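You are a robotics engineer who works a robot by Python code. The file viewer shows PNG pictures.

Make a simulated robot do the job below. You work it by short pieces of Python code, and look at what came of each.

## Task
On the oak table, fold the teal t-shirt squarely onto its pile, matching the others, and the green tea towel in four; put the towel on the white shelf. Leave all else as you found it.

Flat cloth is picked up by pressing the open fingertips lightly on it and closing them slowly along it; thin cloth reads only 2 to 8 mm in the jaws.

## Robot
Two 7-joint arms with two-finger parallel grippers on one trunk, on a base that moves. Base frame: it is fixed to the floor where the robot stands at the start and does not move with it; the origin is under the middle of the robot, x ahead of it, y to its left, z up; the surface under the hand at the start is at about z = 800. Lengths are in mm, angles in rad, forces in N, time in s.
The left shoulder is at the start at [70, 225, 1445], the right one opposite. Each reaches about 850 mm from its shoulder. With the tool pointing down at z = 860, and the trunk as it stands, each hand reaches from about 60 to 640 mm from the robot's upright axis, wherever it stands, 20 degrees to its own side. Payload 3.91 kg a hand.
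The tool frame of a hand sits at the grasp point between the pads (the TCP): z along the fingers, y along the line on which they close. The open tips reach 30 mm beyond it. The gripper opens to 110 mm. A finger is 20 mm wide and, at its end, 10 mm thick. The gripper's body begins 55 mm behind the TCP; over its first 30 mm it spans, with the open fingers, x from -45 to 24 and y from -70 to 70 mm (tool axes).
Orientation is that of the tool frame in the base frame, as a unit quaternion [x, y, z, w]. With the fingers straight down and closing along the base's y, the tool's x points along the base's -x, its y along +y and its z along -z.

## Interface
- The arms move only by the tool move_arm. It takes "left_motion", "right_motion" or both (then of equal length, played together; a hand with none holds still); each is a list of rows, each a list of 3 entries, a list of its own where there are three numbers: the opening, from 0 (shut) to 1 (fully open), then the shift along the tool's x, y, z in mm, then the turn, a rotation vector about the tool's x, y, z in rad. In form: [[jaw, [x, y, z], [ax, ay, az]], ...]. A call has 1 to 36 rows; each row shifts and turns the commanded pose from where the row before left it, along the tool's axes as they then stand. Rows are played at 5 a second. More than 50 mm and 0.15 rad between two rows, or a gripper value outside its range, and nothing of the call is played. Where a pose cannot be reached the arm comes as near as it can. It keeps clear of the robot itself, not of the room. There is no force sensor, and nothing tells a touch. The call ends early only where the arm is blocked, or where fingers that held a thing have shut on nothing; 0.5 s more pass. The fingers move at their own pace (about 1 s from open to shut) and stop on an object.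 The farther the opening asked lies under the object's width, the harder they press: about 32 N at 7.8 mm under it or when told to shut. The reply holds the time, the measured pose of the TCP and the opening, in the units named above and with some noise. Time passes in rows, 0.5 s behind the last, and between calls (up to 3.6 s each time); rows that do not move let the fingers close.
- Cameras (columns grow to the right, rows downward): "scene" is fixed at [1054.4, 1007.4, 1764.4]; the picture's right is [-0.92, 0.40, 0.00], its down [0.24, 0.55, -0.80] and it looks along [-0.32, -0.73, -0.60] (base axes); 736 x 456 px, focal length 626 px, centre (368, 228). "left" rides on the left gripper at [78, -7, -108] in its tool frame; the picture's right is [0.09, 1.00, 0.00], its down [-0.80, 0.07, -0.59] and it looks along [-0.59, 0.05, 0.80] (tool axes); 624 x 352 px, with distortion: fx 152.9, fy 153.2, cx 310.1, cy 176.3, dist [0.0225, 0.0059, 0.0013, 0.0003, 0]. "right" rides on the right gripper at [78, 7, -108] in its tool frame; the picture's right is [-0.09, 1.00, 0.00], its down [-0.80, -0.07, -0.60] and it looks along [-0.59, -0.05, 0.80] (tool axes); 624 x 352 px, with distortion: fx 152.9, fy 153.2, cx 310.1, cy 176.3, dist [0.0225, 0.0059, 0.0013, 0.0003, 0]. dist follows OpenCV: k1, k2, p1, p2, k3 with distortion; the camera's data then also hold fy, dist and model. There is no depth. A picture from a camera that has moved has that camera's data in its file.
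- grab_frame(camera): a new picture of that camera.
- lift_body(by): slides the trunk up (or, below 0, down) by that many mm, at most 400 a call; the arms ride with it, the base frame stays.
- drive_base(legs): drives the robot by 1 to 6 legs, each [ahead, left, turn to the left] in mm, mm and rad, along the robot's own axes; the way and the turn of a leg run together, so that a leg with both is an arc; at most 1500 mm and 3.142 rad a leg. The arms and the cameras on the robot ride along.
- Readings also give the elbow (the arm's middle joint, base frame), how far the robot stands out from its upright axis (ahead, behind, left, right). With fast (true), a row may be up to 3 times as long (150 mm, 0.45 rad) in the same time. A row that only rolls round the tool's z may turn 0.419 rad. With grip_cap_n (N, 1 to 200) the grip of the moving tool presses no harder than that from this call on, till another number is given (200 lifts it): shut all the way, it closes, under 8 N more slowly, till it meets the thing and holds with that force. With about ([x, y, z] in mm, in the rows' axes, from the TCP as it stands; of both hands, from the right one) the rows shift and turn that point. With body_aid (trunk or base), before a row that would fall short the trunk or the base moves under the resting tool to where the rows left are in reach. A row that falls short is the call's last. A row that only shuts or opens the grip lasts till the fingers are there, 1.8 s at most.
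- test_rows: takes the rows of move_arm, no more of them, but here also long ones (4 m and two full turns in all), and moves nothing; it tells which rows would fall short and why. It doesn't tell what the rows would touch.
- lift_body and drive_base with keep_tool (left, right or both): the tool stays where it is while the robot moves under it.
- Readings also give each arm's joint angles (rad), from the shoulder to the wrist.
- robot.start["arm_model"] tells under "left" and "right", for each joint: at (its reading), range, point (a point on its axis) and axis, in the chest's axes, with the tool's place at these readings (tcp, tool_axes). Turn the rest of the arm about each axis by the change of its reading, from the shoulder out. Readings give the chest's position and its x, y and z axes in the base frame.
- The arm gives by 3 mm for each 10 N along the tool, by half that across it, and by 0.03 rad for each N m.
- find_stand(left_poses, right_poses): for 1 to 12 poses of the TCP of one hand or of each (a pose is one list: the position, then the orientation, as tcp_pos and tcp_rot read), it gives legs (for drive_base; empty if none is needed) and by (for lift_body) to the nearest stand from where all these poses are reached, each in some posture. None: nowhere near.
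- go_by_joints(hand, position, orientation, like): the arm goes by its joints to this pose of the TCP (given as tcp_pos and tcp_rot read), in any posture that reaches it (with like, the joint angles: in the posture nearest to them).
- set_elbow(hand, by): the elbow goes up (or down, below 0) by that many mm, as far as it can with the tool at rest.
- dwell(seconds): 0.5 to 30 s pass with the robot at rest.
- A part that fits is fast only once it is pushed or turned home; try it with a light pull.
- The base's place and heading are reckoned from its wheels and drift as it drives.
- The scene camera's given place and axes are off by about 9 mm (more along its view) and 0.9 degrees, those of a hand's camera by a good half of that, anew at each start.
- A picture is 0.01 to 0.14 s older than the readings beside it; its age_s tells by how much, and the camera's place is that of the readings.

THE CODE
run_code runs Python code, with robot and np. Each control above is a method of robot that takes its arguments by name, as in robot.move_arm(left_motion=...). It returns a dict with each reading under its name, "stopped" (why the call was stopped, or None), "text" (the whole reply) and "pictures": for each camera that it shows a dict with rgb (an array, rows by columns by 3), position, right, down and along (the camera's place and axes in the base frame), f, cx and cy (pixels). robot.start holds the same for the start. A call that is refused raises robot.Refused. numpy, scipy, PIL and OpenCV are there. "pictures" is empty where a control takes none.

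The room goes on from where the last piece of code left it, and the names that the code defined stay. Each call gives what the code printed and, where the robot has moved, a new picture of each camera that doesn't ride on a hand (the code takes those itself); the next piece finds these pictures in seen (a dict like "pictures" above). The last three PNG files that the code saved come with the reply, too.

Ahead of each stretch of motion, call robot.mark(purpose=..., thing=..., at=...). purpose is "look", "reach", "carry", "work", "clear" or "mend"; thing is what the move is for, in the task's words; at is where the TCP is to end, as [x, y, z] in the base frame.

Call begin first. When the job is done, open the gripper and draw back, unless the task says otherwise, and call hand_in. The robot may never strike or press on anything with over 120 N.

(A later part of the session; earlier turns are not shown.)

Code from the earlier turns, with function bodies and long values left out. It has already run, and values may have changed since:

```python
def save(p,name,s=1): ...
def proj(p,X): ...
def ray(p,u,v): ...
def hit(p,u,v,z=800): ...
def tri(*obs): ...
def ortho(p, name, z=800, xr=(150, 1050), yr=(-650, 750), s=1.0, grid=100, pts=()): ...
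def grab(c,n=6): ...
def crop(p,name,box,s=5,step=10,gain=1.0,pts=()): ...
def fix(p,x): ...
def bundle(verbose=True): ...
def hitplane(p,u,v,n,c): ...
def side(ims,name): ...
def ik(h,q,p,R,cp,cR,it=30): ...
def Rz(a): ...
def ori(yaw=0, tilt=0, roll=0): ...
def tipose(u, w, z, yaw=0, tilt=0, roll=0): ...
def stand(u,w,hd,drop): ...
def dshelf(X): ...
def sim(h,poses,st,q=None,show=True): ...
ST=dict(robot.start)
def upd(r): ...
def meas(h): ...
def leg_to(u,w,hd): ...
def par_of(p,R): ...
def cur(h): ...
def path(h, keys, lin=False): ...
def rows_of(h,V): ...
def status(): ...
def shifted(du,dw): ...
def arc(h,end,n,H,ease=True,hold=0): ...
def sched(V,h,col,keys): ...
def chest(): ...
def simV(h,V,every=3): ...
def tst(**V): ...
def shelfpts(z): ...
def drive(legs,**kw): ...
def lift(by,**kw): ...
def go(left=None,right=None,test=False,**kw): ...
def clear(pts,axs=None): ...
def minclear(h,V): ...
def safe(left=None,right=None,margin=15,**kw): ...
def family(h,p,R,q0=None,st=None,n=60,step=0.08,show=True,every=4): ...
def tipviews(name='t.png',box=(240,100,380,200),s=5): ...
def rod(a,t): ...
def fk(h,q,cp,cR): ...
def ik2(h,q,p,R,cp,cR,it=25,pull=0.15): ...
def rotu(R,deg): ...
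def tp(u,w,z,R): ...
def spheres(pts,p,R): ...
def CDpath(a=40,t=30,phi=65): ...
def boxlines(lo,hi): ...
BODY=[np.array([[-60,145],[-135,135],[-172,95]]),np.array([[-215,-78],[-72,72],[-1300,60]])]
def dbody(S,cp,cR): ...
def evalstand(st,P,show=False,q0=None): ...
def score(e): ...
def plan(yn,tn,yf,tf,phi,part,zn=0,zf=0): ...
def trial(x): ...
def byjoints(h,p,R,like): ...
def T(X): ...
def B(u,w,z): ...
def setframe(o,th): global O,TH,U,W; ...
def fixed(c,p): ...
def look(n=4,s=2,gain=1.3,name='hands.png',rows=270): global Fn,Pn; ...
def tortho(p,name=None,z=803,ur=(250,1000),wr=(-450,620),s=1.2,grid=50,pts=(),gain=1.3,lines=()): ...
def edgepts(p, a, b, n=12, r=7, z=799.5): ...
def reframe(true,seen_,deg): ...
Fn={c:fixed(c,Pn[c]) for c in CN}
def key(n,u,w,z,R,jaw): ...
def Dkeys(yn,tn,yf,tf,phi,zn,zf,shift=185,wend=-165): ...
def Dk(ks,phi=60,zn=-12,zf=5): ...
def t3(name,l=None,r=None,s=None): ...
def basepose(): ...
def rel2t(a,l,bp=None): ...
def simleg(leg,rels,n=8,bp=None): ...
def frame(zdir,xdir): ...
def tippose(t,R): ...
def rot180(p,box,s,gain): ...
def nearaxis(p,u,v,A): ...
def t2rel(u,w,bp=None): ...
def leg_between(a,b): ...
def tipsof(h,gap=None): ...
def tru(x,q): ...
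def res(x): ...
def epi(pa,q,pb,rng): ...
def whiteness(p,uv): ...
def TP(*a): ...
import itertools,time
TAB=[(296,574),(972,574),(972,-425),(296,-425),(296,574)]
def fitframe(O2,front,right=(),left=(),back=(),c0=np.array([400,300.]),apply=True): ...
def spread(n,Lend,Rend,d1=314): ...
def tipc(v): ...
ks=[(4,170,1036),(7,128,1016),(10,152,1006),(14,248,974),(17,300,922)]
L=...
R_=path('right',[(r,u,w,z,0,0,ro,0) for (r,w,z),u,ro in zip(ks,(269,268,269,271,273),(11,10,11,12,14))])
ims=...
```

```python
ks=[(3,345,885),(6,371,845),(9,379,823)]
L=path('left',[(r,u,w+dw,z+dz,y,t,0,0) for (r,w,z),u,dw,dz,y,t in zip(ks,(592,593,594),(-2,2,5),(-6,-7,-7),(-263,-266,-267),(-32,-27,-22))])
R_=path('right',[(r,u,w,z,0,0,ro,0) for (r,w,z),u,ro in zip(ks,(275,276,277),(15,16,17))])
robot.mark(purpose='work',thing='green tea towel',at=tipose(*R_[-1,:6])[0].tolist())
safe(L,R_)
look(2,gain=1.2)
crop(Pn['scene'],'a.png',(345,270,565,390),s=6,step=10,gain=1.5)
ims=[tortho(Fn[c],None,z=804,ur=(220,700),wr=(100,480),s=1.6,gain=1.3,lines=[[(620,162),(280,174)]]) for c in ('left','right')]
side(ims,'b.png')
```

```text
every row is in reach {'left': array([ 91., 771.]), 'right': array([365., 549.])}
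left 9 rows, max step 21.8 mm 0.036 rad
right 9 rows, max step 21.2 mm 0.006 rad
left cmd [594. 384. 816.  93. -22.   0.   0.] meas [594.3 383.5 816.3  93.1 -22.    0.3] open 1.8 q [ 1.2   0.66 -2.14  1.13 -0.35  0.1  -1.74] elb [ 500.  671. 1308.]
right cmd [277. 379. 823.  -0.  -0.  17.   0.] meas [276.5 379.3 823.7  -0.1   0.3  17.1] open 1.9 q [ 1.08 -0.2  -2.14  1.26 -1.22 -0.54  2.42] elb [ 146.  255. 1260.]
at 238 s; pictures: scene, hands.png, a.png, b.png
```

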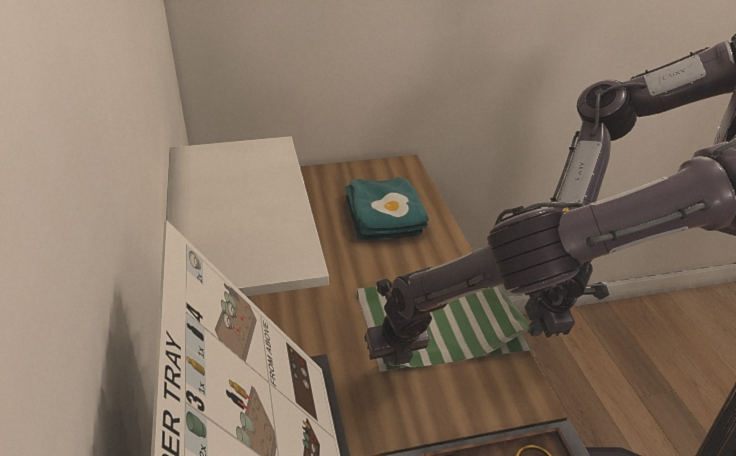

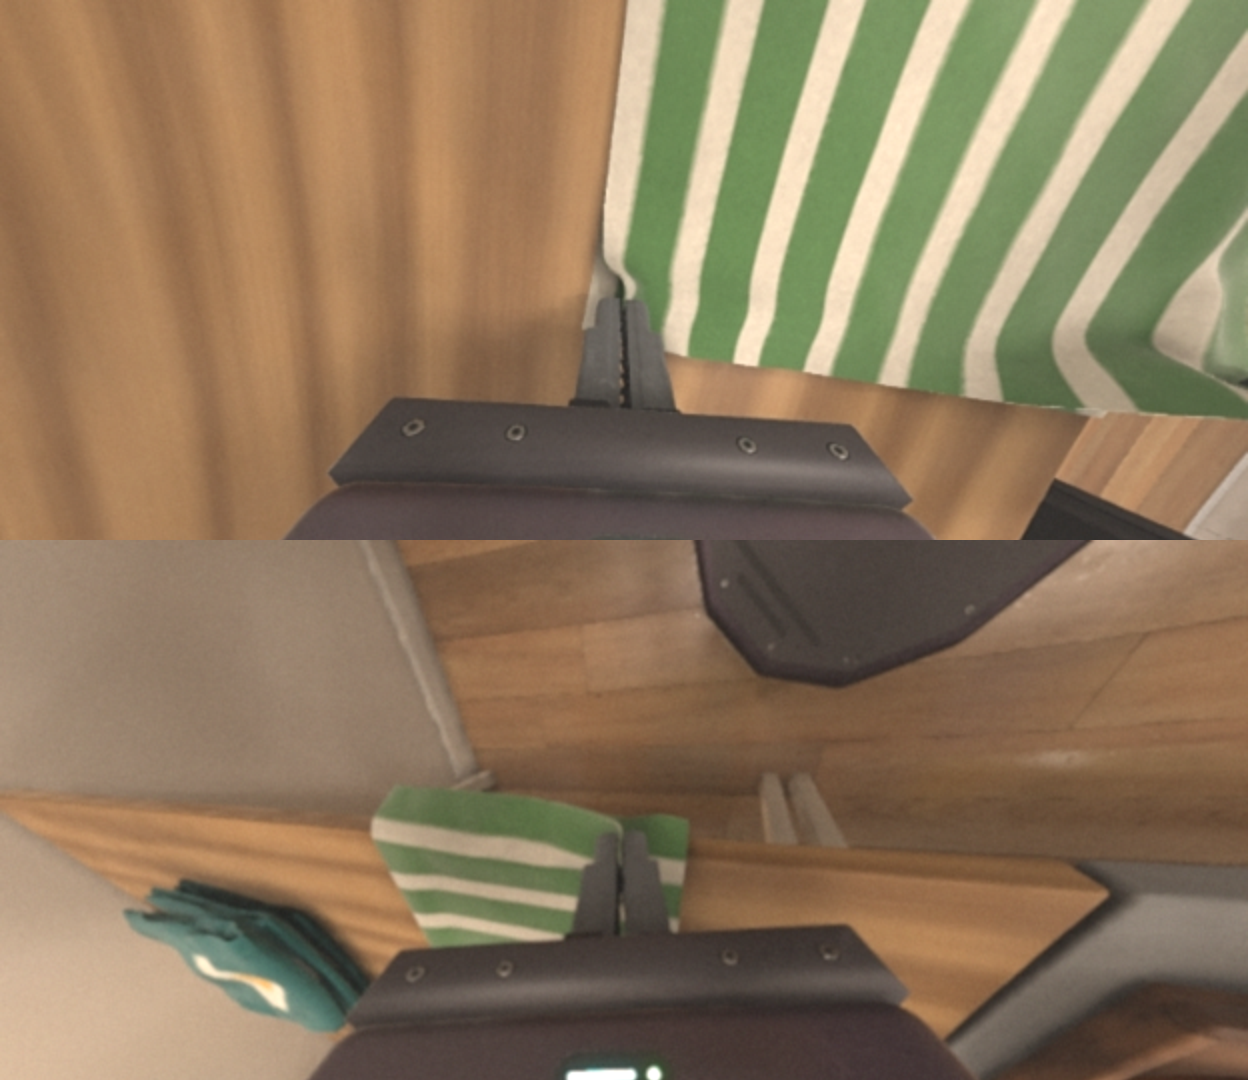

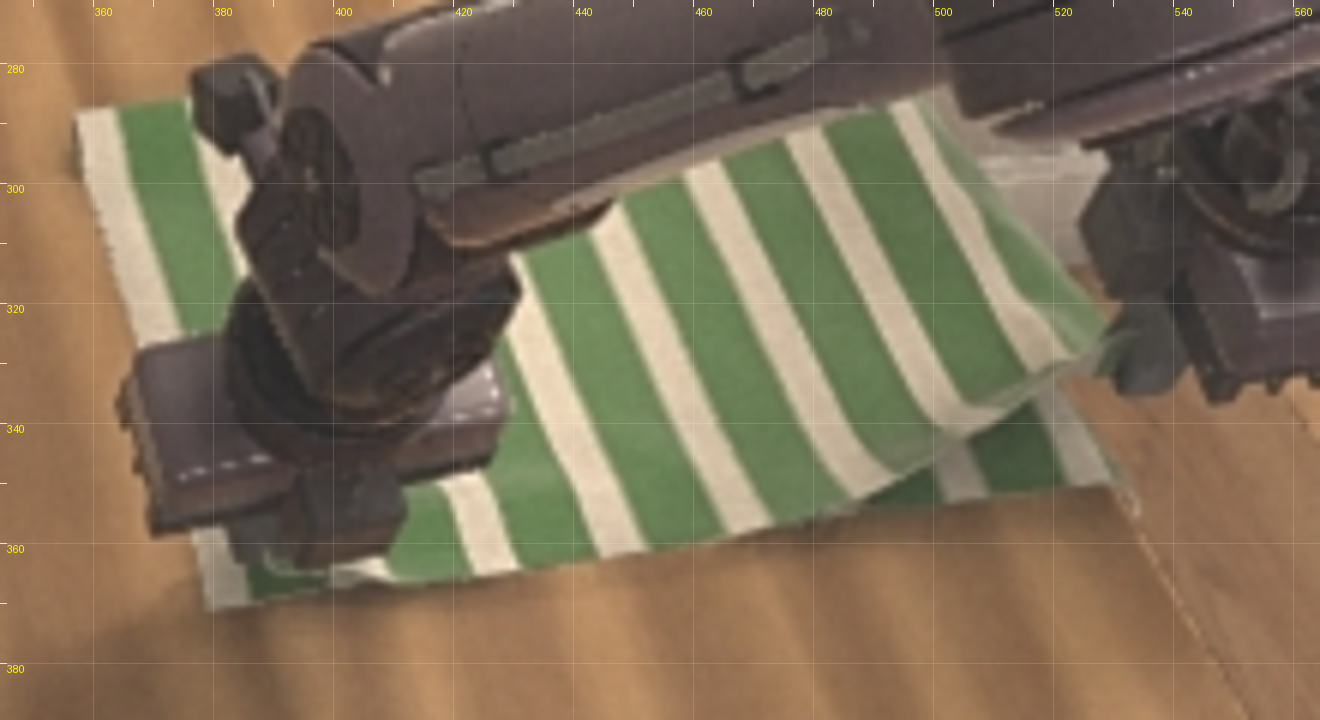

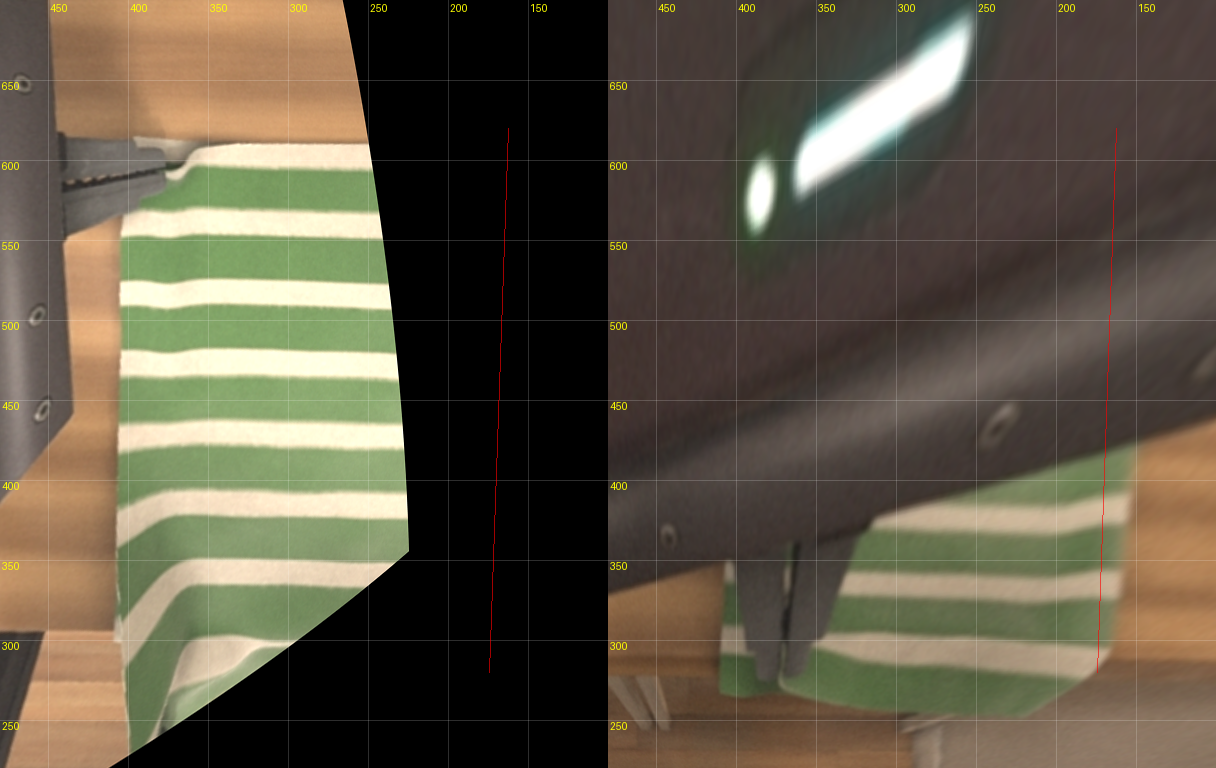

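```python
L=path('left',[(2,595,383,811,-267,-20,0,0),(6,601,383,812,-267,-20,0,22),(8,603,386,825,-267,-20,0,26),(12,595,400,900,-262,-20,0,28)])
R_=path('right',[(2,277,382,814,0,0,17,0),(6,277,392,816,0,0,17,28),(8,277,400,836,0,0,15,34),(12,280,405,905,0,0,8,34)])
robot.mark(purpose='clear',thing='green tea towel',at=tipose(*R_[-1,:6])[0].tolist())
safe(L,R_)
look(3,gain=1.2)
crop(Pn['scene'],'a.png',(345,270,565,390),s=6,step=10,gain=1.5)
ims=[tortho(Fn[c],None,z=804,ur=(220,700),wr=(100,480),s=1.6,gain=1.3) for c in ('left','right')]
side(ims,'b.png')
```

```text
every row is in reach {'left': array([ 78., 806.]), 'right': array([362., 580.])}
left 12 rows, max step 25.8 mm 0.034 rad
right 12 rows, max step 21.1 mm 0.037 rad
left cmd [595. 400. 900.  98. -20.   0.  28.] meas [594.9 399.6 900.8  98.  -20.1   0.2] open 27.5 q [ 1.41  0.85 -2.12  1.44 -0.55 -0.01 -1.64] elb [ 514.  716. 1362.]
right cmd [280. 405. 905.  -0.  -0.   8.  34.] meas [279.1 404.4 905.8   0.1   0.    7.8] open 32.4 q [ 1.24 -0.08 -1.97  1.56 -1.31 -0.41  2.5 ] elb [ 144.  212. 1302.]
at 241 s; pictures: scene, hands.png, a.png, b.png
```

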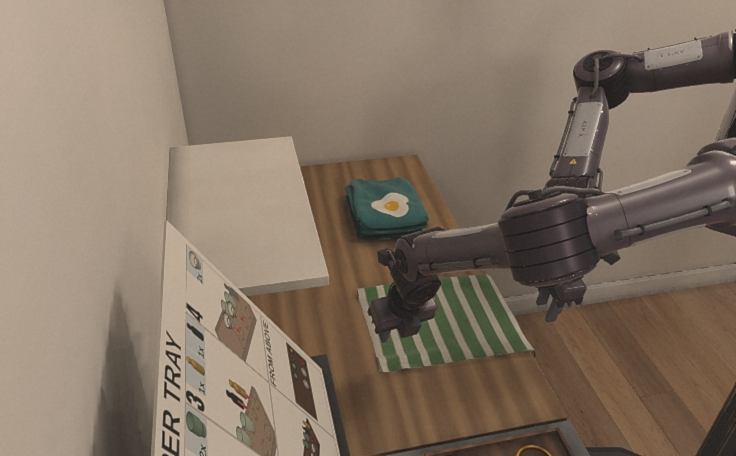

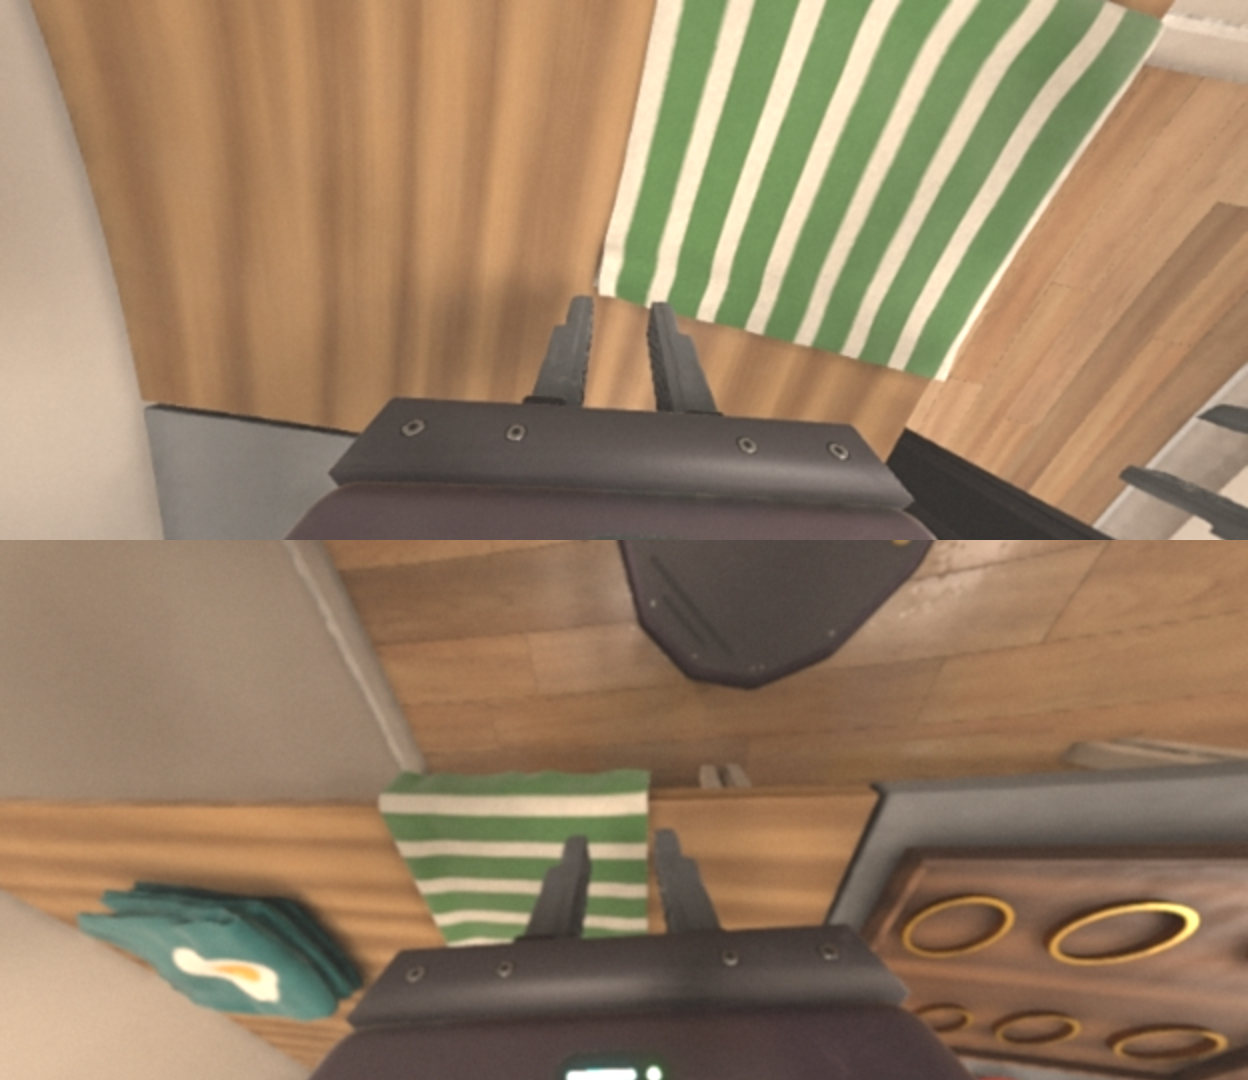

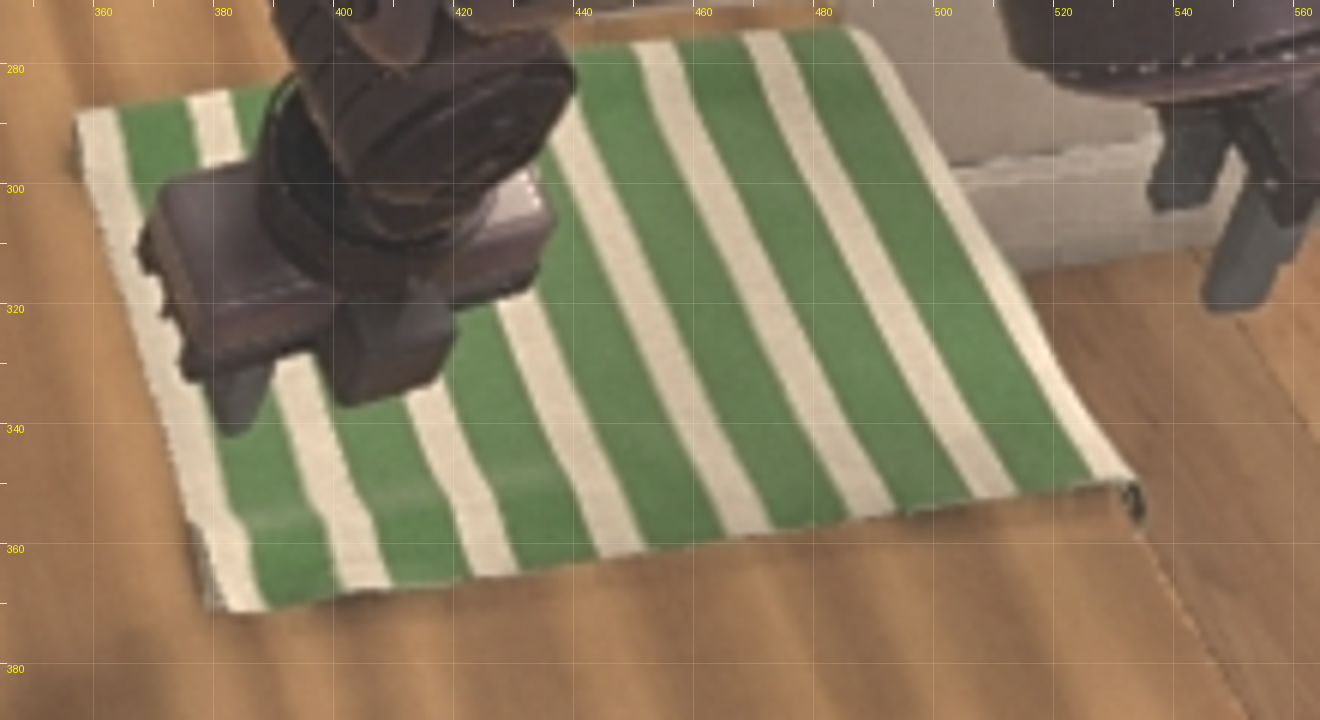

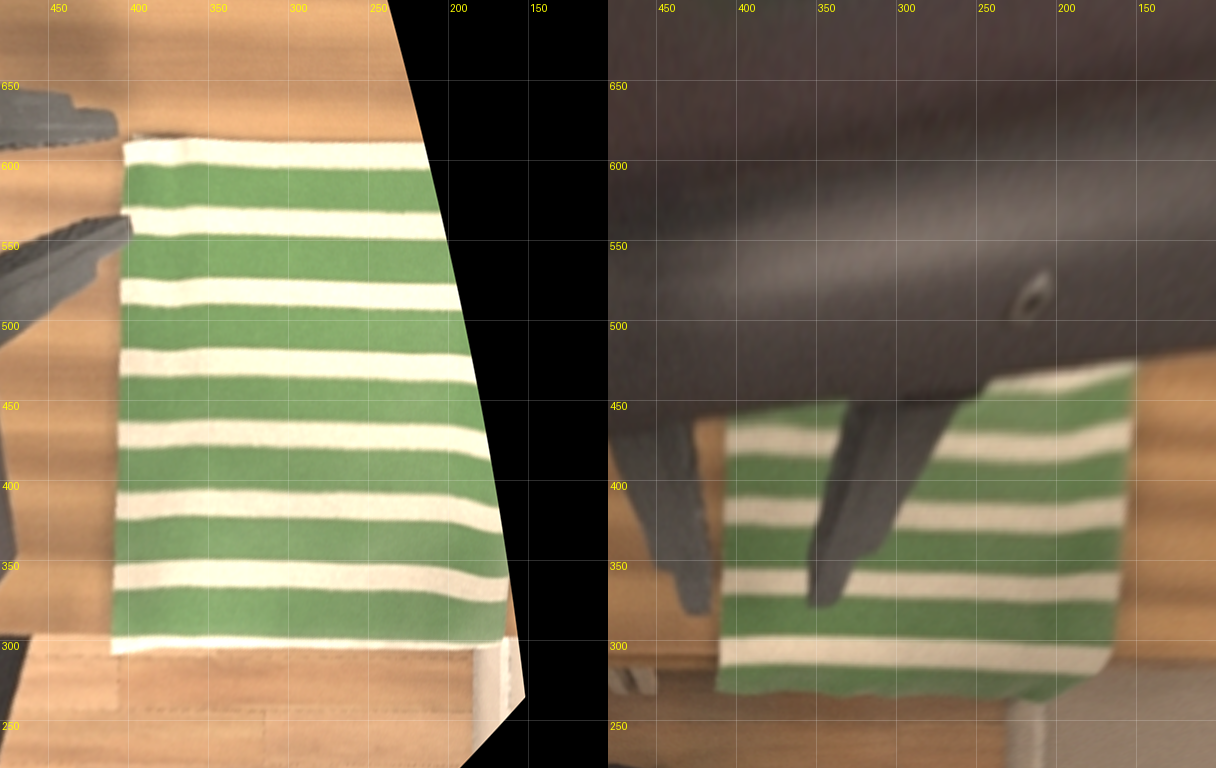

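```python
t3('flap corner',r=(324,115.5),s=(534.5,356.5))
def seqs(ly):
    out={}
    for h,w,w2 in (('left',392,372),('right',168,205)):
        y,sg=(ly,-1) if (h=='left' and ly) else (0,1)
        P=[TP(u,w,z,y,sg*t,0) for u,z,t in ((603,800,5),(540,870,20),(446,955,40),(350,890,60),(285,828,72))]
        o=1 if h=='left' else -1
        xs=(0,o,0)
        P+=[tippose((230,w2,800),frame((1,0,-.1),(0,o,(1 if sg<0 else -1)))),tippose((288,w2,795),frame((1,0,.25),xs)),tippose((330,w2,1000),frame((1,0,-.1),xs))]
        out[h]=P
    return out
qq={0:{'left':[1.0,0.2,-1.0,1.0,-0.6,-0.8,1.0],'right':[1.0,0.2,-1.0,1.0,-0.6,-0.8,1.0]},180:{'left':[1.3,0.5,-2.1,1.0,-0.6,-0.1,-1.0],'right':[1.0,0.2,-1.0,1.0,-0.6,-0.8,1.0]}}
for ly in (0,180):
    out=[(st,evalstand(st,seqs(ly),False,q0=qq[ly])) for st in itertools.product((-160,-120,-80,-40),(280,),(0,),(100,160,220,280,340))]
    out.sort(key=lambda x:(max(x[1][0],2),-x[1][1]))
    for st,r in out[:6]: print(ly,st,r)
    evalstand(out[0][0],seqs(ly),True,q0=qq[ly])
print(BODY)
```

```text
flap corner [278.2 408.5 777.2] [[-1.1, 1.1], [1.0, 0.7]]
0 (-120, 280, 0, 220) (37, 0.01, 23, array([112., 244.]), -6)
0 (-40, 280, 0, 100) (54, 0.01, 23, array([116., 233.]), 9)
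0 (-80, 280, 0, 100) (85, 0.01, 23, array([ 91., 273.]), 21)
0 (-120, 280, 0, 160) (108, 0.01, -9, array([ 93., 259.]), 22)
0 (-160, 280, 0, 280) (117, 0.01, 23, array([108., 197.]), 40)
0 (-160, 280, 0, 340) (127, 0.01, 23, array([111., 210.]), 30)
left [600. 392. 831.] [ 1.13 -0.09 -0.06  0.26  0.11 -1.26  0.08] err 36 elb [ 230.  475. 1119.] j5 [ 505.  442. 1051.] [113. 786.] 65
left [530. 392. 902.] [ 0.58 -0.08 -0.3   1.31  0.37 -1.55 -0.06] err 0 elb [131. 474. 987.] j5 [ 394.  387. 1056.] [201. 754.] 27
left [427. 392. 984.] [ 0.32  0.27 -0.6   2.02  0.55 -1.56  0.1 ] err 0 elb [ 60. 572. 954.] j5 [ 247.  399. 1082.] [328. 759.] 80
left [324. 392. 914.] [ 0.31  0.68 -1.35  2.19  1.29 -0.96  0.13] err 0 elb [ 30. 679. 994.] j5 [ 92. 400. 977.] [478. 759.] 47
left [256. 392. 847.] [-0.    0.65 -1.39  2.02  1.34 -0.39  0.22] err 0 elb [-46. 670. 975.] j5 [  1. 398. 901.] [582. 759.] 98
left [200. 372. 803.] [-0.24  0.48 -1.3   1.72  1.35  0.1  -0.46] err 0 elb [-111.  624.  957.] j5 [-63. 370. 836.] [668. 737.] 82
left [259. 372. 788.] [-0.16  0.24 -1.11  1.25  1.36  0.48 -0.97] err 0 elb [-87. 557. 932.] j5 [  3. 353. 753.] [642. 720.] 71
left [ 300.  372. 1003.] [-0.08  0.49 -1.13  2.31  1.24 -0.32 -1.78] err 0 elb [-63. 629. 952.] j5 [  38.  367. 1007.] [511. 734.] -5
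right [600. 168. 831.] [ 1.13 -0.09 -0.07  0.26  0.09 -1.27  0.1 ] err 37 elb [ 230.   84. 1120.] j5 [ 506.  117. 1053.] [112. 421.] 66
right [530. 168. 902.] [ 0.58 -0.08 -0.3   1.31  0.33 -1.55 -0.02] err 0 elb [130.  84. 986.] j5 [ 394.  170. 1056.] [201. 421.] 29
right [427. 168. 984.] [ 0.32  0.26 -0.59  2.02  0.5  -1.56  0.14] err 0 elb [ 59. -13. 953.] j5 [ 247.  157. 1083.] [328. 354.] 81
right [324. 168. 914.] [ 0.4   0.7  -1.44  2.18  1.34 -0.99  0.16] err 0 elb [  47. -123. 1002.] j5 [ 93. 158. 975.] [478. 244.] 49
right [256. 168. 847.] [ 0.01  0.65 -1.4   2.02  1.35 -0.39  0.22] err 0 elb [ -44. -111.  974.] j5 [  1. 162. 900.] [582. 256.] 99
right [200. 205. 803.] [-0.24  0.42 -1.31  1.69  1.35  0.1  -0.48] err 0 elb [-111.  -51.  950.] j5 [-62. 207. 836.] [668. 316.] 81
right [259. 205. 788.] [-0.15  0.19 -1.12  1.21  1.36  0.49 -0.99] err 0 elb [-85.  16. 929.] j5 [  3. 224. 754.] [642. 383.] 64
right [ 300.  205. 1003.] [-0.08  0.41 -1.14  2.28  1.25 -0.3  -1.82] err 1 elb [-63. -49. 943.] j5 [  38.  210. 1008.] [511. 318.] -6
180 (-120, 280, 0, 220) (132, 0.01, 33, array([112., 244.]), -6)
180 (-80, 280, 0, 160) (135, 0.01, 5, array([116., 312.]), 28)
180 (-160, 280, 0, 280) (143, 0.01, 33, array([108., 197.]), 41)
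180 (-120, 280, 0, 160) (153, 0.01, 28, array([ 93., 259.]), 22)
180 (-40, 280, 0, 160) (161, 0.01, 2, array([110., 311.]), 3)
180 (-80, 280, 0, 220) (162, 0.01, 8, array([116., 253.]), -1)
left [600. 392. 831.] [ 1.41 -0.09 -2.56  0.26 -0.34  1.02 -0.16] err 110 elb [ 242.  466. 1161.] j5 [ 508.  411. 1073.] [119. 761.] 68
left [530. 392. 902.] [ 1.72  0.27 -2.13  1.2  -0.93  0.03 -0.58] err 0 elb [ 242.  568. 1260.] j5 [ 437.  391. 1150.] [201. 758.] 111
left [427. 392. 984.] [ 1.95  0.56 -2.1   1.97 -1.01 -0.51 -0.23] err 0 elb [ 199.  648. 1313.] j5 [ 290.  400. 1203.] [328. 759.] 139
left [324. 392. 914.] [ 1.48  0.55 -2.07  2.19 -1.24 -1.42  0.09] err 0 elb [ 213.  646. 1192.] j5 [ 187.  386. 1078.] [467. 753.] 89
left [256. 392. 847.] [ 1.39  0.3  -2.51  2.1  -0.58 -1.84 -0.11] err 6 elb [ 233.  581. 1157.] j5 [119. 400. 967.] [443. 759.] 73
left [200. 372. 803.] [ 1.07  0.12 -2.56  1.87 -0.53 -1.84  0.73] err 101 elb [ 205.  529. 1068.] j5 [ 54. 369. 886.] [466. 729.] 78
left [259. 372. 788.] [ 0.96  0.02 -2.56  1.47 -0.61 -1.84  1.7 ] err 132 elb [ 187.  499. 1040.] j5 [ 96. 345. 818.] [486. 712.] 58
left [ 300.  372. 1003.] [ 1.78  0.37 -2.46  2.37 -0.24 -1.84  1.04] err 16 elb [ 231.  602. 1271.] j5 [ 141.  408. 1081.] [463. 738.] 39
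right [600. 168. 831.] [ 1.13 -0.09 -0.07  0.26  0.09 -1.27  0.1 ] err 37 elb [ 230.   84. 1120.] j5 [ 506.  117. 1053.] [112. 421.] 66
right [530. 168. 902.] [ 0.58 -0.08 -0.3   1.31  0.33 -1.55 -0.02] err 0 elb [130.  84. 986.] j5 [ 394.  170. 1056.] [201. 421.] 29
right [427. 168. 984.] [ 0.32  0.26 -0.59  2.02  0.5  -1.56  0.14] err 0 elb [ 59. -13. 953.] j5 [ 247.  157. 1083.] [328. 354.] 81
right [324. 168. 914.] [ 0.4   0.7  -1.44  2.18  1.34 -0.99  0.16] err 0 elb [  47. -123. 1002.] j5 [ 93. 158. 975.] [478. 244.] 49
right [256. 168. 847.] [ 0.01  0.65 -1.4   2.02  1.35 -0.39  0.22] err 0 elb [ -44. -111.  974.] j5 [  1. 162. 900.] [582. 256.] 99
right [200. 205. 803.] [-0.24  0.42 -1.31  1.69  1.35  0.1  -0.48] err 0 elb [-111.  -51.  950.] j5 [-62. 207. 836.] [668. 316.] 81
right [259. 205. 788.] [-0.15  0.19 -1.12  1.21  1.36  0.49 -0.99] err 0 elb [-85.  16. 929.] j5 [  3. 224. 754.] [642. 383.] 64
right [ 300.  205. 1003.] [-0.08  0.41 -1.14  2.28  1.25 -0.3  -1.82] err 1 elb [-63. -49. 943.] j5 [  38.  210. 1008.] [511. 318.] -6
[array([[ -60,  145],
       [-135,  135],
       [-172,   95]]), array([[ -215,   -78],
       [  -72,    72],
       [-1300,    60]])]
at 241 s; pictures: none, as the robot has not moved
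```

```python
goal=(-105,280,0); lg=leg_to(*goal)
rels=[t2rel(*cur('left')[:2]),t2rel(*cur('right')[:2]),t2rel(*T(ST['left_elbow'])[:2]),t2rel(*T(ST['right_elbow'])[:2])]
simleg(lg,rels,n=4)
def seq2(t0=10):
    out={}
    for h,w,w2 in (('left',392,372),('right',168,205)):
        o=1 if h=='left' else -1
        out[h]=[TP(u,w,z,0,t,0) for u,z,t in ((590,860,t0+2),(603,800,t0),(540,870,24),(446,955,42),(350,890,60),(285,828,72))]+[tippose((230,w2,800),frame((1,0,-.1),(0,o,-1))),tippose((288,w2,790),frame((1,0,.25),(0,o,0)))]
    return out
for st in [(-105,280,0,d) for d in (170,200,230,260)]: print(st,evalstand(st,seq2(),False,q0=qq[0]))
cp,cR=stand(*goal,40); QH={}
for h,w in (('left',392),('right',168)):
    q,e,m,pts=ik2(h,np.array([0.8,0.1,-0.4,0.9,0.3,-1.4,0.1]),*TP(590,w,860+190,0,12,0),cp,cR,60); QH[h]=q; print(h,q.round(2),e,m)
    qa=np.array(ST[h+'_joint angles'])
    for s_ in np.linspace(0,1,6):
        t,Rt,pts,_=fk(h,qa+(q-qa)*s_,cp,cR); print('   ',T(t+30*Rt[:,2]).round(),'cam',T(t+Rt@[80,0,-108]).round(),'elb',T(pts[3]).round(),np.round(clear(pts)))
```

```text
11 585 -43 [array([595., 400.]), array([280., 405.]), array([514., 716.]), array([144., 212.])]
-39 519 -32 [array([569., 445.]), array([259., 392.]), array([431., 741.]), array([161., 177.])]
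-76 444 -21 [array([535., 485.]), array([240., 374.]), array([344., 749.]), array([184., 145.])]
-98 363 -11 [array([494., 518.]), array([225., 354.]), array([258., 742.]), array([213., 118.])]
-105 280 0 [array([448., 542.]), array([214., 331.]), array([174., 718.]), array([246.,  97.])]
(-105, 280, 0, 170) (29, 0.01, -7, array([128., 240.]), 27)
(-105, 280, 0, 200) (133, 0.01, 8, array([128., 276.]), 43)
(-105, 280, 0, 230) (145, 0.01, 14, array([128., 242.]), 37)
(-105, 280, 0, 260) (156, 0.01, 16, array([128., 210.]), 34)
left [ 0.84 -0.09 -0.13  0.91 -0.41 -1.55  0.56] 0.17035431347516417 0.013726419136519952
    [444. 540. 908.] cam [ 465.  522. 1065.] elb [ 172.  718. 1363.] [284. 871.]
    [ 585.  431. 1009.] cam [ 563.  456. 1166.] elb [ 204.  673. 1336.] [183. 833.]
    [ 663.  369. 1117.] cam [ 596.  439. 1245.] elb [ 223.  624. 1307.] [145. 759.]
    [ 691.  370. 1172.] cam [ 581.  448. 1258.] elb [ 228.  574. 1276.] [147. 733.]
    [ 670.  395. 1142.] cam [ 536.  436. 1219.] elb [ 220.  525. 1247.] [140. 739.]
    [ 590.  392. 1052.] cam [ 483.  392. 1170.] elb [ 202.  476. 1221.] [122. 759.]
right [ 0.84 -0.09 -0.13  0.91 -0.41 -1.55  0.57] 0.1753826234345731 0.012947039562464735
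    [209. 329. 907.] cam [ 137.  287. 1044.] elb [ 244.   97. 1302.] [446. 421.]
    [303. 475. 998.] cam [ 212.  385. 1093.] elb [ 238.   99. 1287.] [409. 421.]
    [ 434.  507. 1105.] cam [ 314.  417. 1160.] elb [ 231.   98. 1272.] [325. 421.]
    [ 555.  429. 1161.] cam [ 413.  372. 1206.] elb [ 223.   95. 1256.] [246. 421.]
    [ 616.  292. 1136.] cam [ 474.  276. 1208.] elb [ 214.   90. 1240.] [176. 421.]
    [ 590.  168. 1052.] cam [ 483.  168. 1170.] elb [ 202.   83. 1222.] [122. 421.]
at 241 s; pictures: none, as the robot has not moved
```

```python
def seq2(t0=12,tf=68,sp=15,up=0.0):
    out={}
    for h,w,w2 in (('left',392,375),('right',168,205)):
        o=1 if h=='left' else -1; ts=np.tan(np.radians(sp))
        out[h]=[TP(u,w,z,0,t,0) for u,z,t in ((590,860,t0+2),(603,800,t0),(540,870,24),(446,955,42),(350,890,58),(285,828,tf))]+[tippose((240,w2,810),frame((1,-o*ts*.5,-.25),(0,o,-1.5))),tippose((255,w2,780),frame((1,-o*ts,-.1),(0,o,-.4))),tippose((288,w2,778),frame((1,-o*ts,up),(0,o,0))),tippose((300,w2,880),frame((1,-o*ts,-.1),(0,o,0))),tippose((400,w2,1000),frame((1,-o*ts,-.1),(0,o,0)))]
    return out
out=[(st,evalstand(st,seq2(),False,q0=qq[0])) for st in itertools.product((-150,-125,-100,-75),(285,),(0,),(130,170,210,250,290))]
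out.sort(key=lambda x:(max(x[1][0],2),-x[1][1]))
for st,r in out[:12]: print(st,r)
evalstand(out[0][0],{'left':seq2()['left']},True,q0=qq[0])
```

```text
(-75, 285, 0, 130) (1, 0.07, 51, array([135., 227.]), 57)
(-150, 285, 0, 250) (35, 0.01, 51, array([136., 210.]), 31)
(-125, 285, 0, 170) (38, 0.01, 51, array([136., 224.]), 27)
(-100, 285, 0, 130) (65, 0.01, 51, array([136., 228.]), 54)
(-150, 285, 0, 290) (70, 0.01, 50, array([136., 192.]), 31)
(-125, 285, 0, 210) (76, 0.01, 26, array([136., 243.]), 53)
(-125, 285, 0, 250) (78, 0.01, 47, array([135., 205.]), 34)
(-125, 285, 0, 290) (78, 0.01, 51, array([135., 193.]), 29)
(-150, 285, 0, 210) (79, 0.01, 51, array([126., 214.]), 65)
(-100, 285, 0, 170) (85, 0.01, 12, array([135., 284.]), 48)
(-100, 285, 0, 210) (89, 0.01, 30, array([135., 257.]), 57)
(-100, 285, 0, 250) (93, 0.01, 50, array([135., 210.]), 35)
left [583. 392. 892.] [ 0.89  0.11 -0.6   0.73 -0.97 -1.05  1.34] err 0 elb [ 240.  530. 1141.] j5 [ 513.  456. 1109.] [135. 759.] 73
left [597. 392. 831.] [ 0.95 -0.03 -0.52  0.35 -0.57 -0.96  0.9 ] err 1 elb [ 249.  489. 1154.] j5 [ 511.  440. 1052.] [139. 760.] 57
left [528. 392. 901.] [ 0.62  0.3  -0.64  1.31 -0.94 -1.12  1.5 ] err 0 elb [ 177.  585. 1088.] j5 [ 433.  459. 1103.] [212. 759.] 88
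left [426. 392. 984.] [ 0.44  0.66 -0.81  2.03 -0.71 -1.27  1.67] err 0 elb [ 112.  682. 1099.] j5 [ 289.  463. 1146.] [333. 759.] 143
left [325. 392. 914.] [ 0.45  0.68 -1.75  2.01  1.38 -0.89  0.41] err 0 elb [  99.  684. 1094.] j5 [ 95. 416. 995.] [474. 759.] 95
left [257. 392. 849.] [-0.03  0.58 -1.5   1.75  1.36 -0.34  0.42] err 0 elb [ -10.  657. 1054.] j5 [  7. 403. 925.] [575. 759.] 111
left [211. 379. 817.] [-0.13  0.53 -1.52  1.54  1.35 -0.03 -0.05] err 0 elb [ -37.  644. 1049.] j5 [-44. 415. 879.] [640. 763.] 69
left [226. 383. 783.] [-0.09  0.46 -1.5   1.23  1.31  0.2  -0.4 ] err 0 elb [ -28.  624. 1038.] j5 [-29. 440. 819.] [650. 785.] 95
left [259. 383. 778.] [-0.06  0.36 -1.42  1.04  1.32  0.31 -0.72] err 0 elb [ -19.  596. 1028.] j5 [  2. 434. 793.] [630. 785.] 91
left [271. 383. 883.] [-0.02  0.69 -1.48  1.74  1.22  0.04 -1.04] err 0 elb [  -6.  685. 1071.] j5 [ 16. 449. 911.] [567. 785.] 138
left [ 371.  383. 1003.] [ 0.2   0.83 -1.35  2.07  1.02 -0.28 -1.12] err 0 elb [  43.  718. 1104.] j5 [ 120.  459. 1009.] [437. 785.] 95
at 241 s; pictures: none, as the robot has not moved
```

```python
goal=(-85,285,0); lg=leg_to(*goal)
robot.mark(purpose='reach',thing='green tea towel',at=B(600,392,830).tolist())
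drive([lg])
look(3,gain=1.2)
pts=[proj(Fn['scene'],X) for h in ('left','right') for X in tipsof(h)]
crop(Pn['scene'],'a.png',(340,230,640,456),s=4,step=10,gain=1.5,pts=pts)
ims=[tortho(Fn[c],None,z=800,ur=(220,700),wr=(-50,620),s=1.1,gain=1.3,lines=[TAB]) for c in ('left','right')]
side(ims,'b.png'); print(np.round(pts,1))
```

```text
None base [-85.6 287.5   0. ] -0.6
left cmd [469.  537.1 900.3 140.1 -20.    0.1  28. ] meas [469.  537.1 900.3 140.1 -20.    0.1] open 27.5 q [ 1.41  0.85 -2.12  1.44 -0.55 -0.   -1.64] elb [ 197.  719. 1362.]
right cmd [231.4 329.4 906.   42.3   0.    7.8  34. ] meas [231.4 329.4 906.   42.3   0.    7.8] open 32.4 q [ 1.24 -0.08 -1.97  1.56 -1.31 -0.41  2.51] elb [ 260.   97. 1302.]
[[480.9 390.5]
 [471.2 383.9]
 [487.8 375.6]
 [478.2 369.2]
 [539.8 281.3]
 [543.5 276.3]
 [558.4 291.4]
 [561.9 286.2]]
at 244 s; pictures: scene, hands.png, a.png, b.png
```

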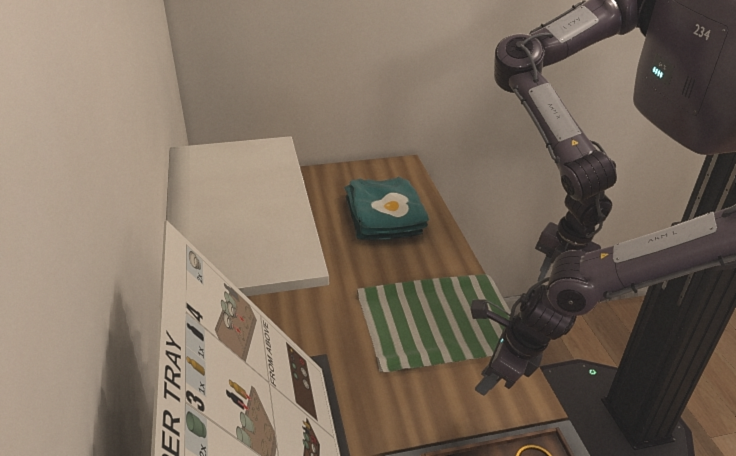

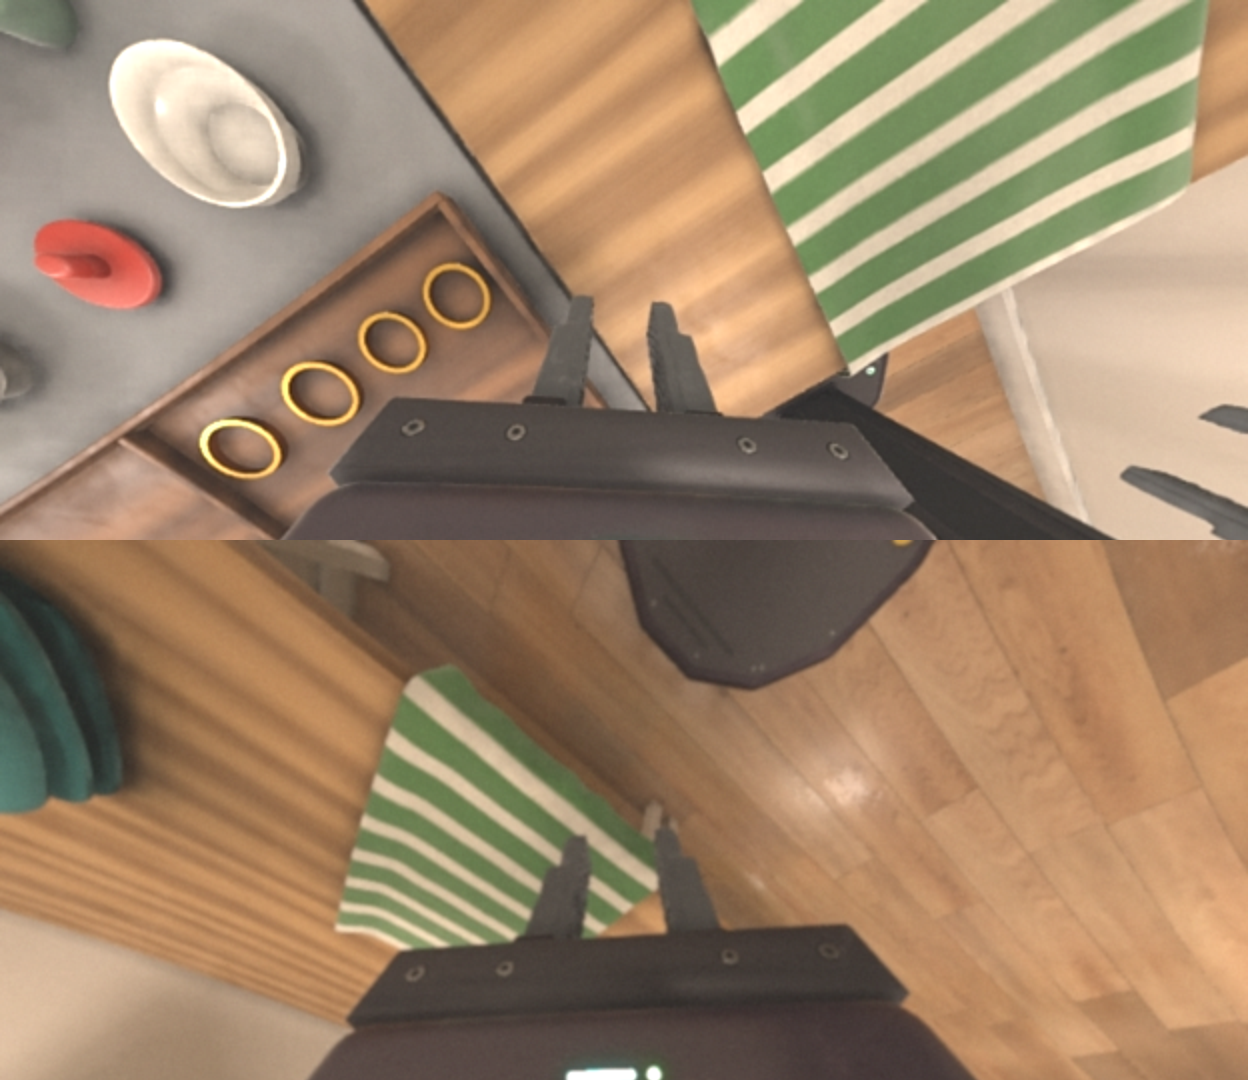

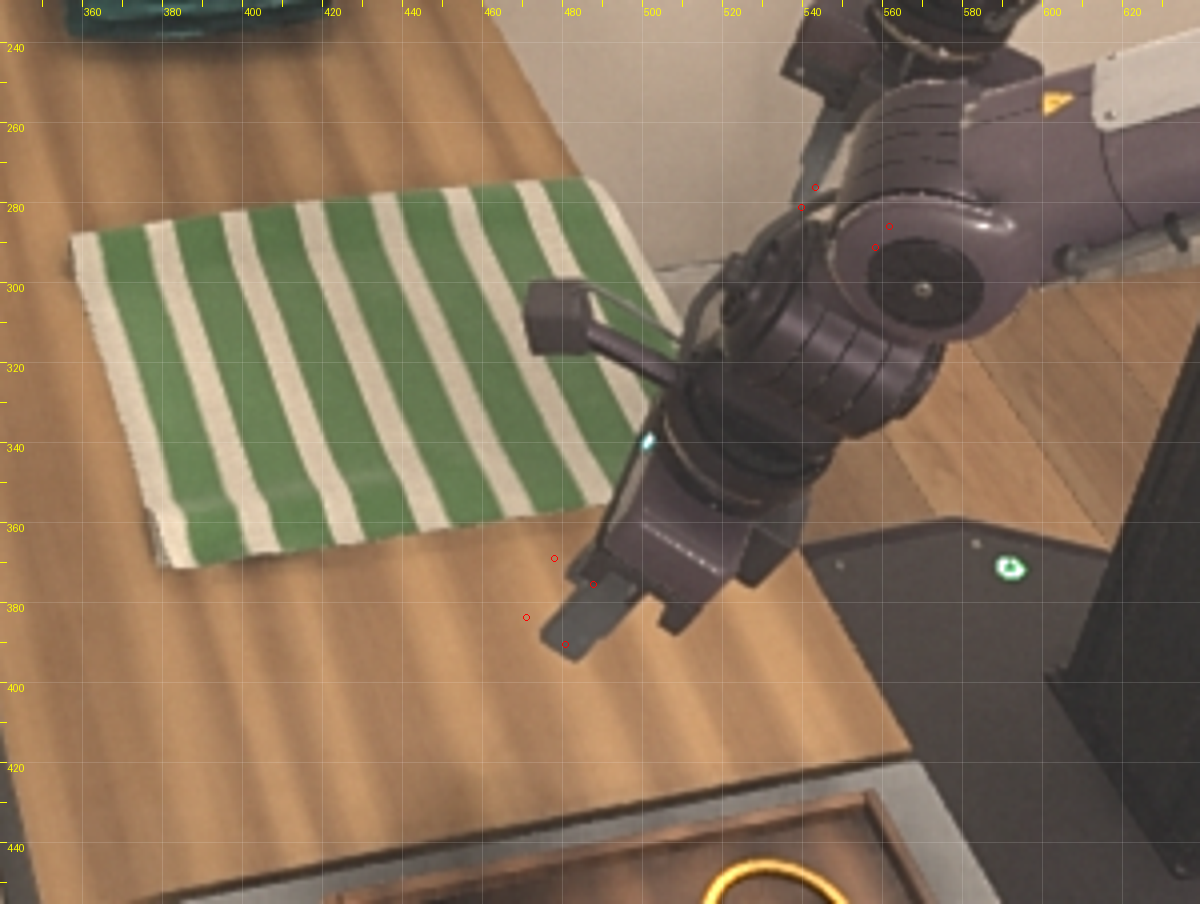

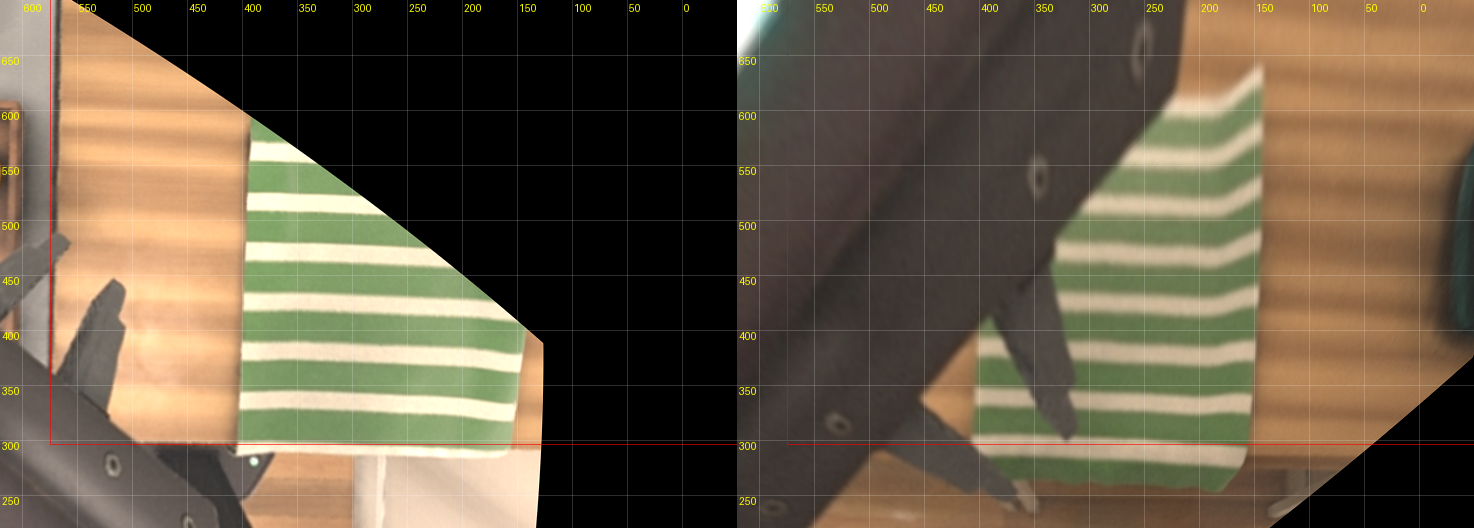

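```python
tl=tipsof('left')
fe=edgepts(Fn['left'],(297,420),(298,480),n=4,r=2); le=edgepts(Fn['left'],(490,569),(660,566),n=6,r=2); print(fe.round(1).T,le.round(1).T)
f2=edgepts(Fn['right'],(288,70),(290,150),n=4,r=2); print(f2.round(1).T)
fitframe([(T((tl[0]+tl[1])/2),np.array((479.3,391.3)))],np.r_[fe,f2],left=le+[0,2])
status()
L=path('left',[(2,470,532,912,150,-18,0,30),(14,490,470,1000,255,-2,0,32),(28,560,400,1040,360,14,0,34)])
R_=path('right',[(2,240,320,915,40,1,7,34),(14,400,200,990,15,10,2,36),(28,560,168,1040,0,14,0,36)])
print(tst(left=L,right=R_),minclear('left',L),minclear('right',R_)); simV('left',L,4); simV('right',R_,4); go(L,R_,test=True)
```

```text
[[296.6 296.9 297.2 297.6]
 [420.  440.  460.  480. ]] [[490.  524.  558.  592.  625.9 660. ]
 [569.  568.4 566.8 566.6 565.7 565.7]]
[[285.8 286.3 286.6 286.8]
 [ 71.1  97.7 124.4 151.1]]
[3.75 5.5  1.5 ] [-0.2 -1.   0.2  0.2  0.2  0.1 -0.1 -0.1 -0.2 -0.3  0.6  0.6  0.5  0.6  0.6  0.7]
[-81.4 280.3   0.9]
left cmd [466.5 544.3 900.3 141.6 -20.    0.1  28. ] meas [466.5 544.3 900.3 141.6 -20.    0.1] open 27.5 q [ 1.41  0.85 -2.12  1.44 -0.55 -0.   -1.64] elb [ 190.  719. 1362.]
right cmd [234.5 330.5 906.   43.8   0.    7.8  34. ] meas [234.5 330.5 906.   43.8   0.    7.8] open 32.4 q [ 1.24 -0.08 -1.97  1.56 -1.31 -0.41  2.51] elb [ 269.   99. 1302.]
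every row is in reach [153. 767.] [153. 300.]
4 [473. 521. 926. 163. -16.   0.] q [ 1.43  0.76 -2.01  1.47 -0.77 -0.16 -1.2 ] err 0 0.00 elb [ 212.  701. 1363.] wr [ 417.  538. 1141.] shelf 241 wall 871
8 [479. 500. 959. 198. -10.   0.] q [ 1.42  0.62 -1.85  1.38 -1.1  -0.21 -0.51] err 0 0.00 elb [ 238.  666. 1361.] wr [ 442.  488. 1178.] shelf 216 wall 855
12 [486. 480. 989. 237.  -5.   0.] q [ 1.41  0.49 -1.71  1.19 -1.33 -0.14  0.12] err 0 0.00 elb [ 257.  631. 1357.] wr [ 476.  465. 1210.] shelf 189 wall 832
16 [ 496.  460. 1008.  271.    0.    0.] q [ 1.39  0.44 -1.6   1.08 -1.39 -0.09  0.64] err 0 0.00 elb [ 262.  618. 1354.] wr [ 496.  462. 1228.] shelf 172 wall 828
20 [ 512.  440. 1023.  302.    5.    0.] q [ 1.36  0.44 -1.48  1.07 -1.39 -0.13  1.15] err 0 0.00 elb [ 261.  618. 1348.] wr [ 502.  456. 1243.] shelf 166 wall 819
24 [ 534.  420. 1035.  332.   10.    0.] q [ 1.32  0.42 -1.38  1.09 -1.36 -0.26  1.66] err 0 0.00 elb [ 261.  613. 1339.] wr [ 502.  437. 1253.] shelf 162 wall 800
28 [ 560.  400. 1040.  360.   14.    0.] q [ 1.31  0.33 -1.34  1.02 -1.35 -0.43  2.15] err 0 0.00 elb [ 269.  585. 1334.] wr [ 507.  400. 1256.] shelf 153 wall 767
4 [254. 303. 926.  36.   2.   6.] q [ 1.28  0.07 -1.92  1.67 -1.3  -0.42  2.59] err 0 0.00 elb [ 280.   56. 1313.] wr [ 233.  317. 1145.] shelf 413 wall 421
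8 [307. 256. 953.  27.   6.   4.] q [ 1.35  0.29 -1.87  1.76 -1.26 -0.4   2.58] err 0 0.00 elb [ 279.  -11. 1335.] wr [ 281.  261. 1173.] shelf 376 wall 356
12 [372. 212. 979.  18.   9.   3.] q [ 1.41  0.46 -1.82  1.74 -1.22 -0.35  2.52] err 0 0.00 elb [ 268.  -58. 1356.] wr [ 337.  211. 1198.] shelf 321 wall 309
16 [424. 193. 999.  12.  11.   2.] q [ 1.45  0.49 -1.78  1.63 -1.21 -0.29  2.49] err 0 0.00 elb [ 266.  -67. 1367.] wr [ 383.  190. 1217.] shelf 274 wall 300
20 [ 472.  180. 1016.    7.   12.    1.] q [ 1.48  0.48 -1.76  1.5  -1.21 -0.25  2.46] err 0 0.00 elb [ 269.  -63. 1375.] wr [ 425.  177. 1233.] shelf 232 wall 304
24 [ 517.  171. 1029.    3.   13.    0.] q [ 1.5   0.43 -1.74  1.33 -1.2  -0.2   2.42] err 0 0.00 elb [ 275.  -49. 1381.] wr [ 466.  169. 1246.] shelf 192 wall 318
28 [ 560.  168. 1040.   -0.   14.    0.] q [ 1.52  0.33 -1.75  1.1  -1.2  -0.13  2.35] err 0 0.00 elb [ 284.  -22. 1385.] wr [ 507.  168. 1256.] shelf 153 wall 345
left 28 rows, max step 10.6 mm 0.175 rad
right 28 rows, max step 21.5 mm 0.043 rad
every row is in reach
at 244 s; pictures: scene
```

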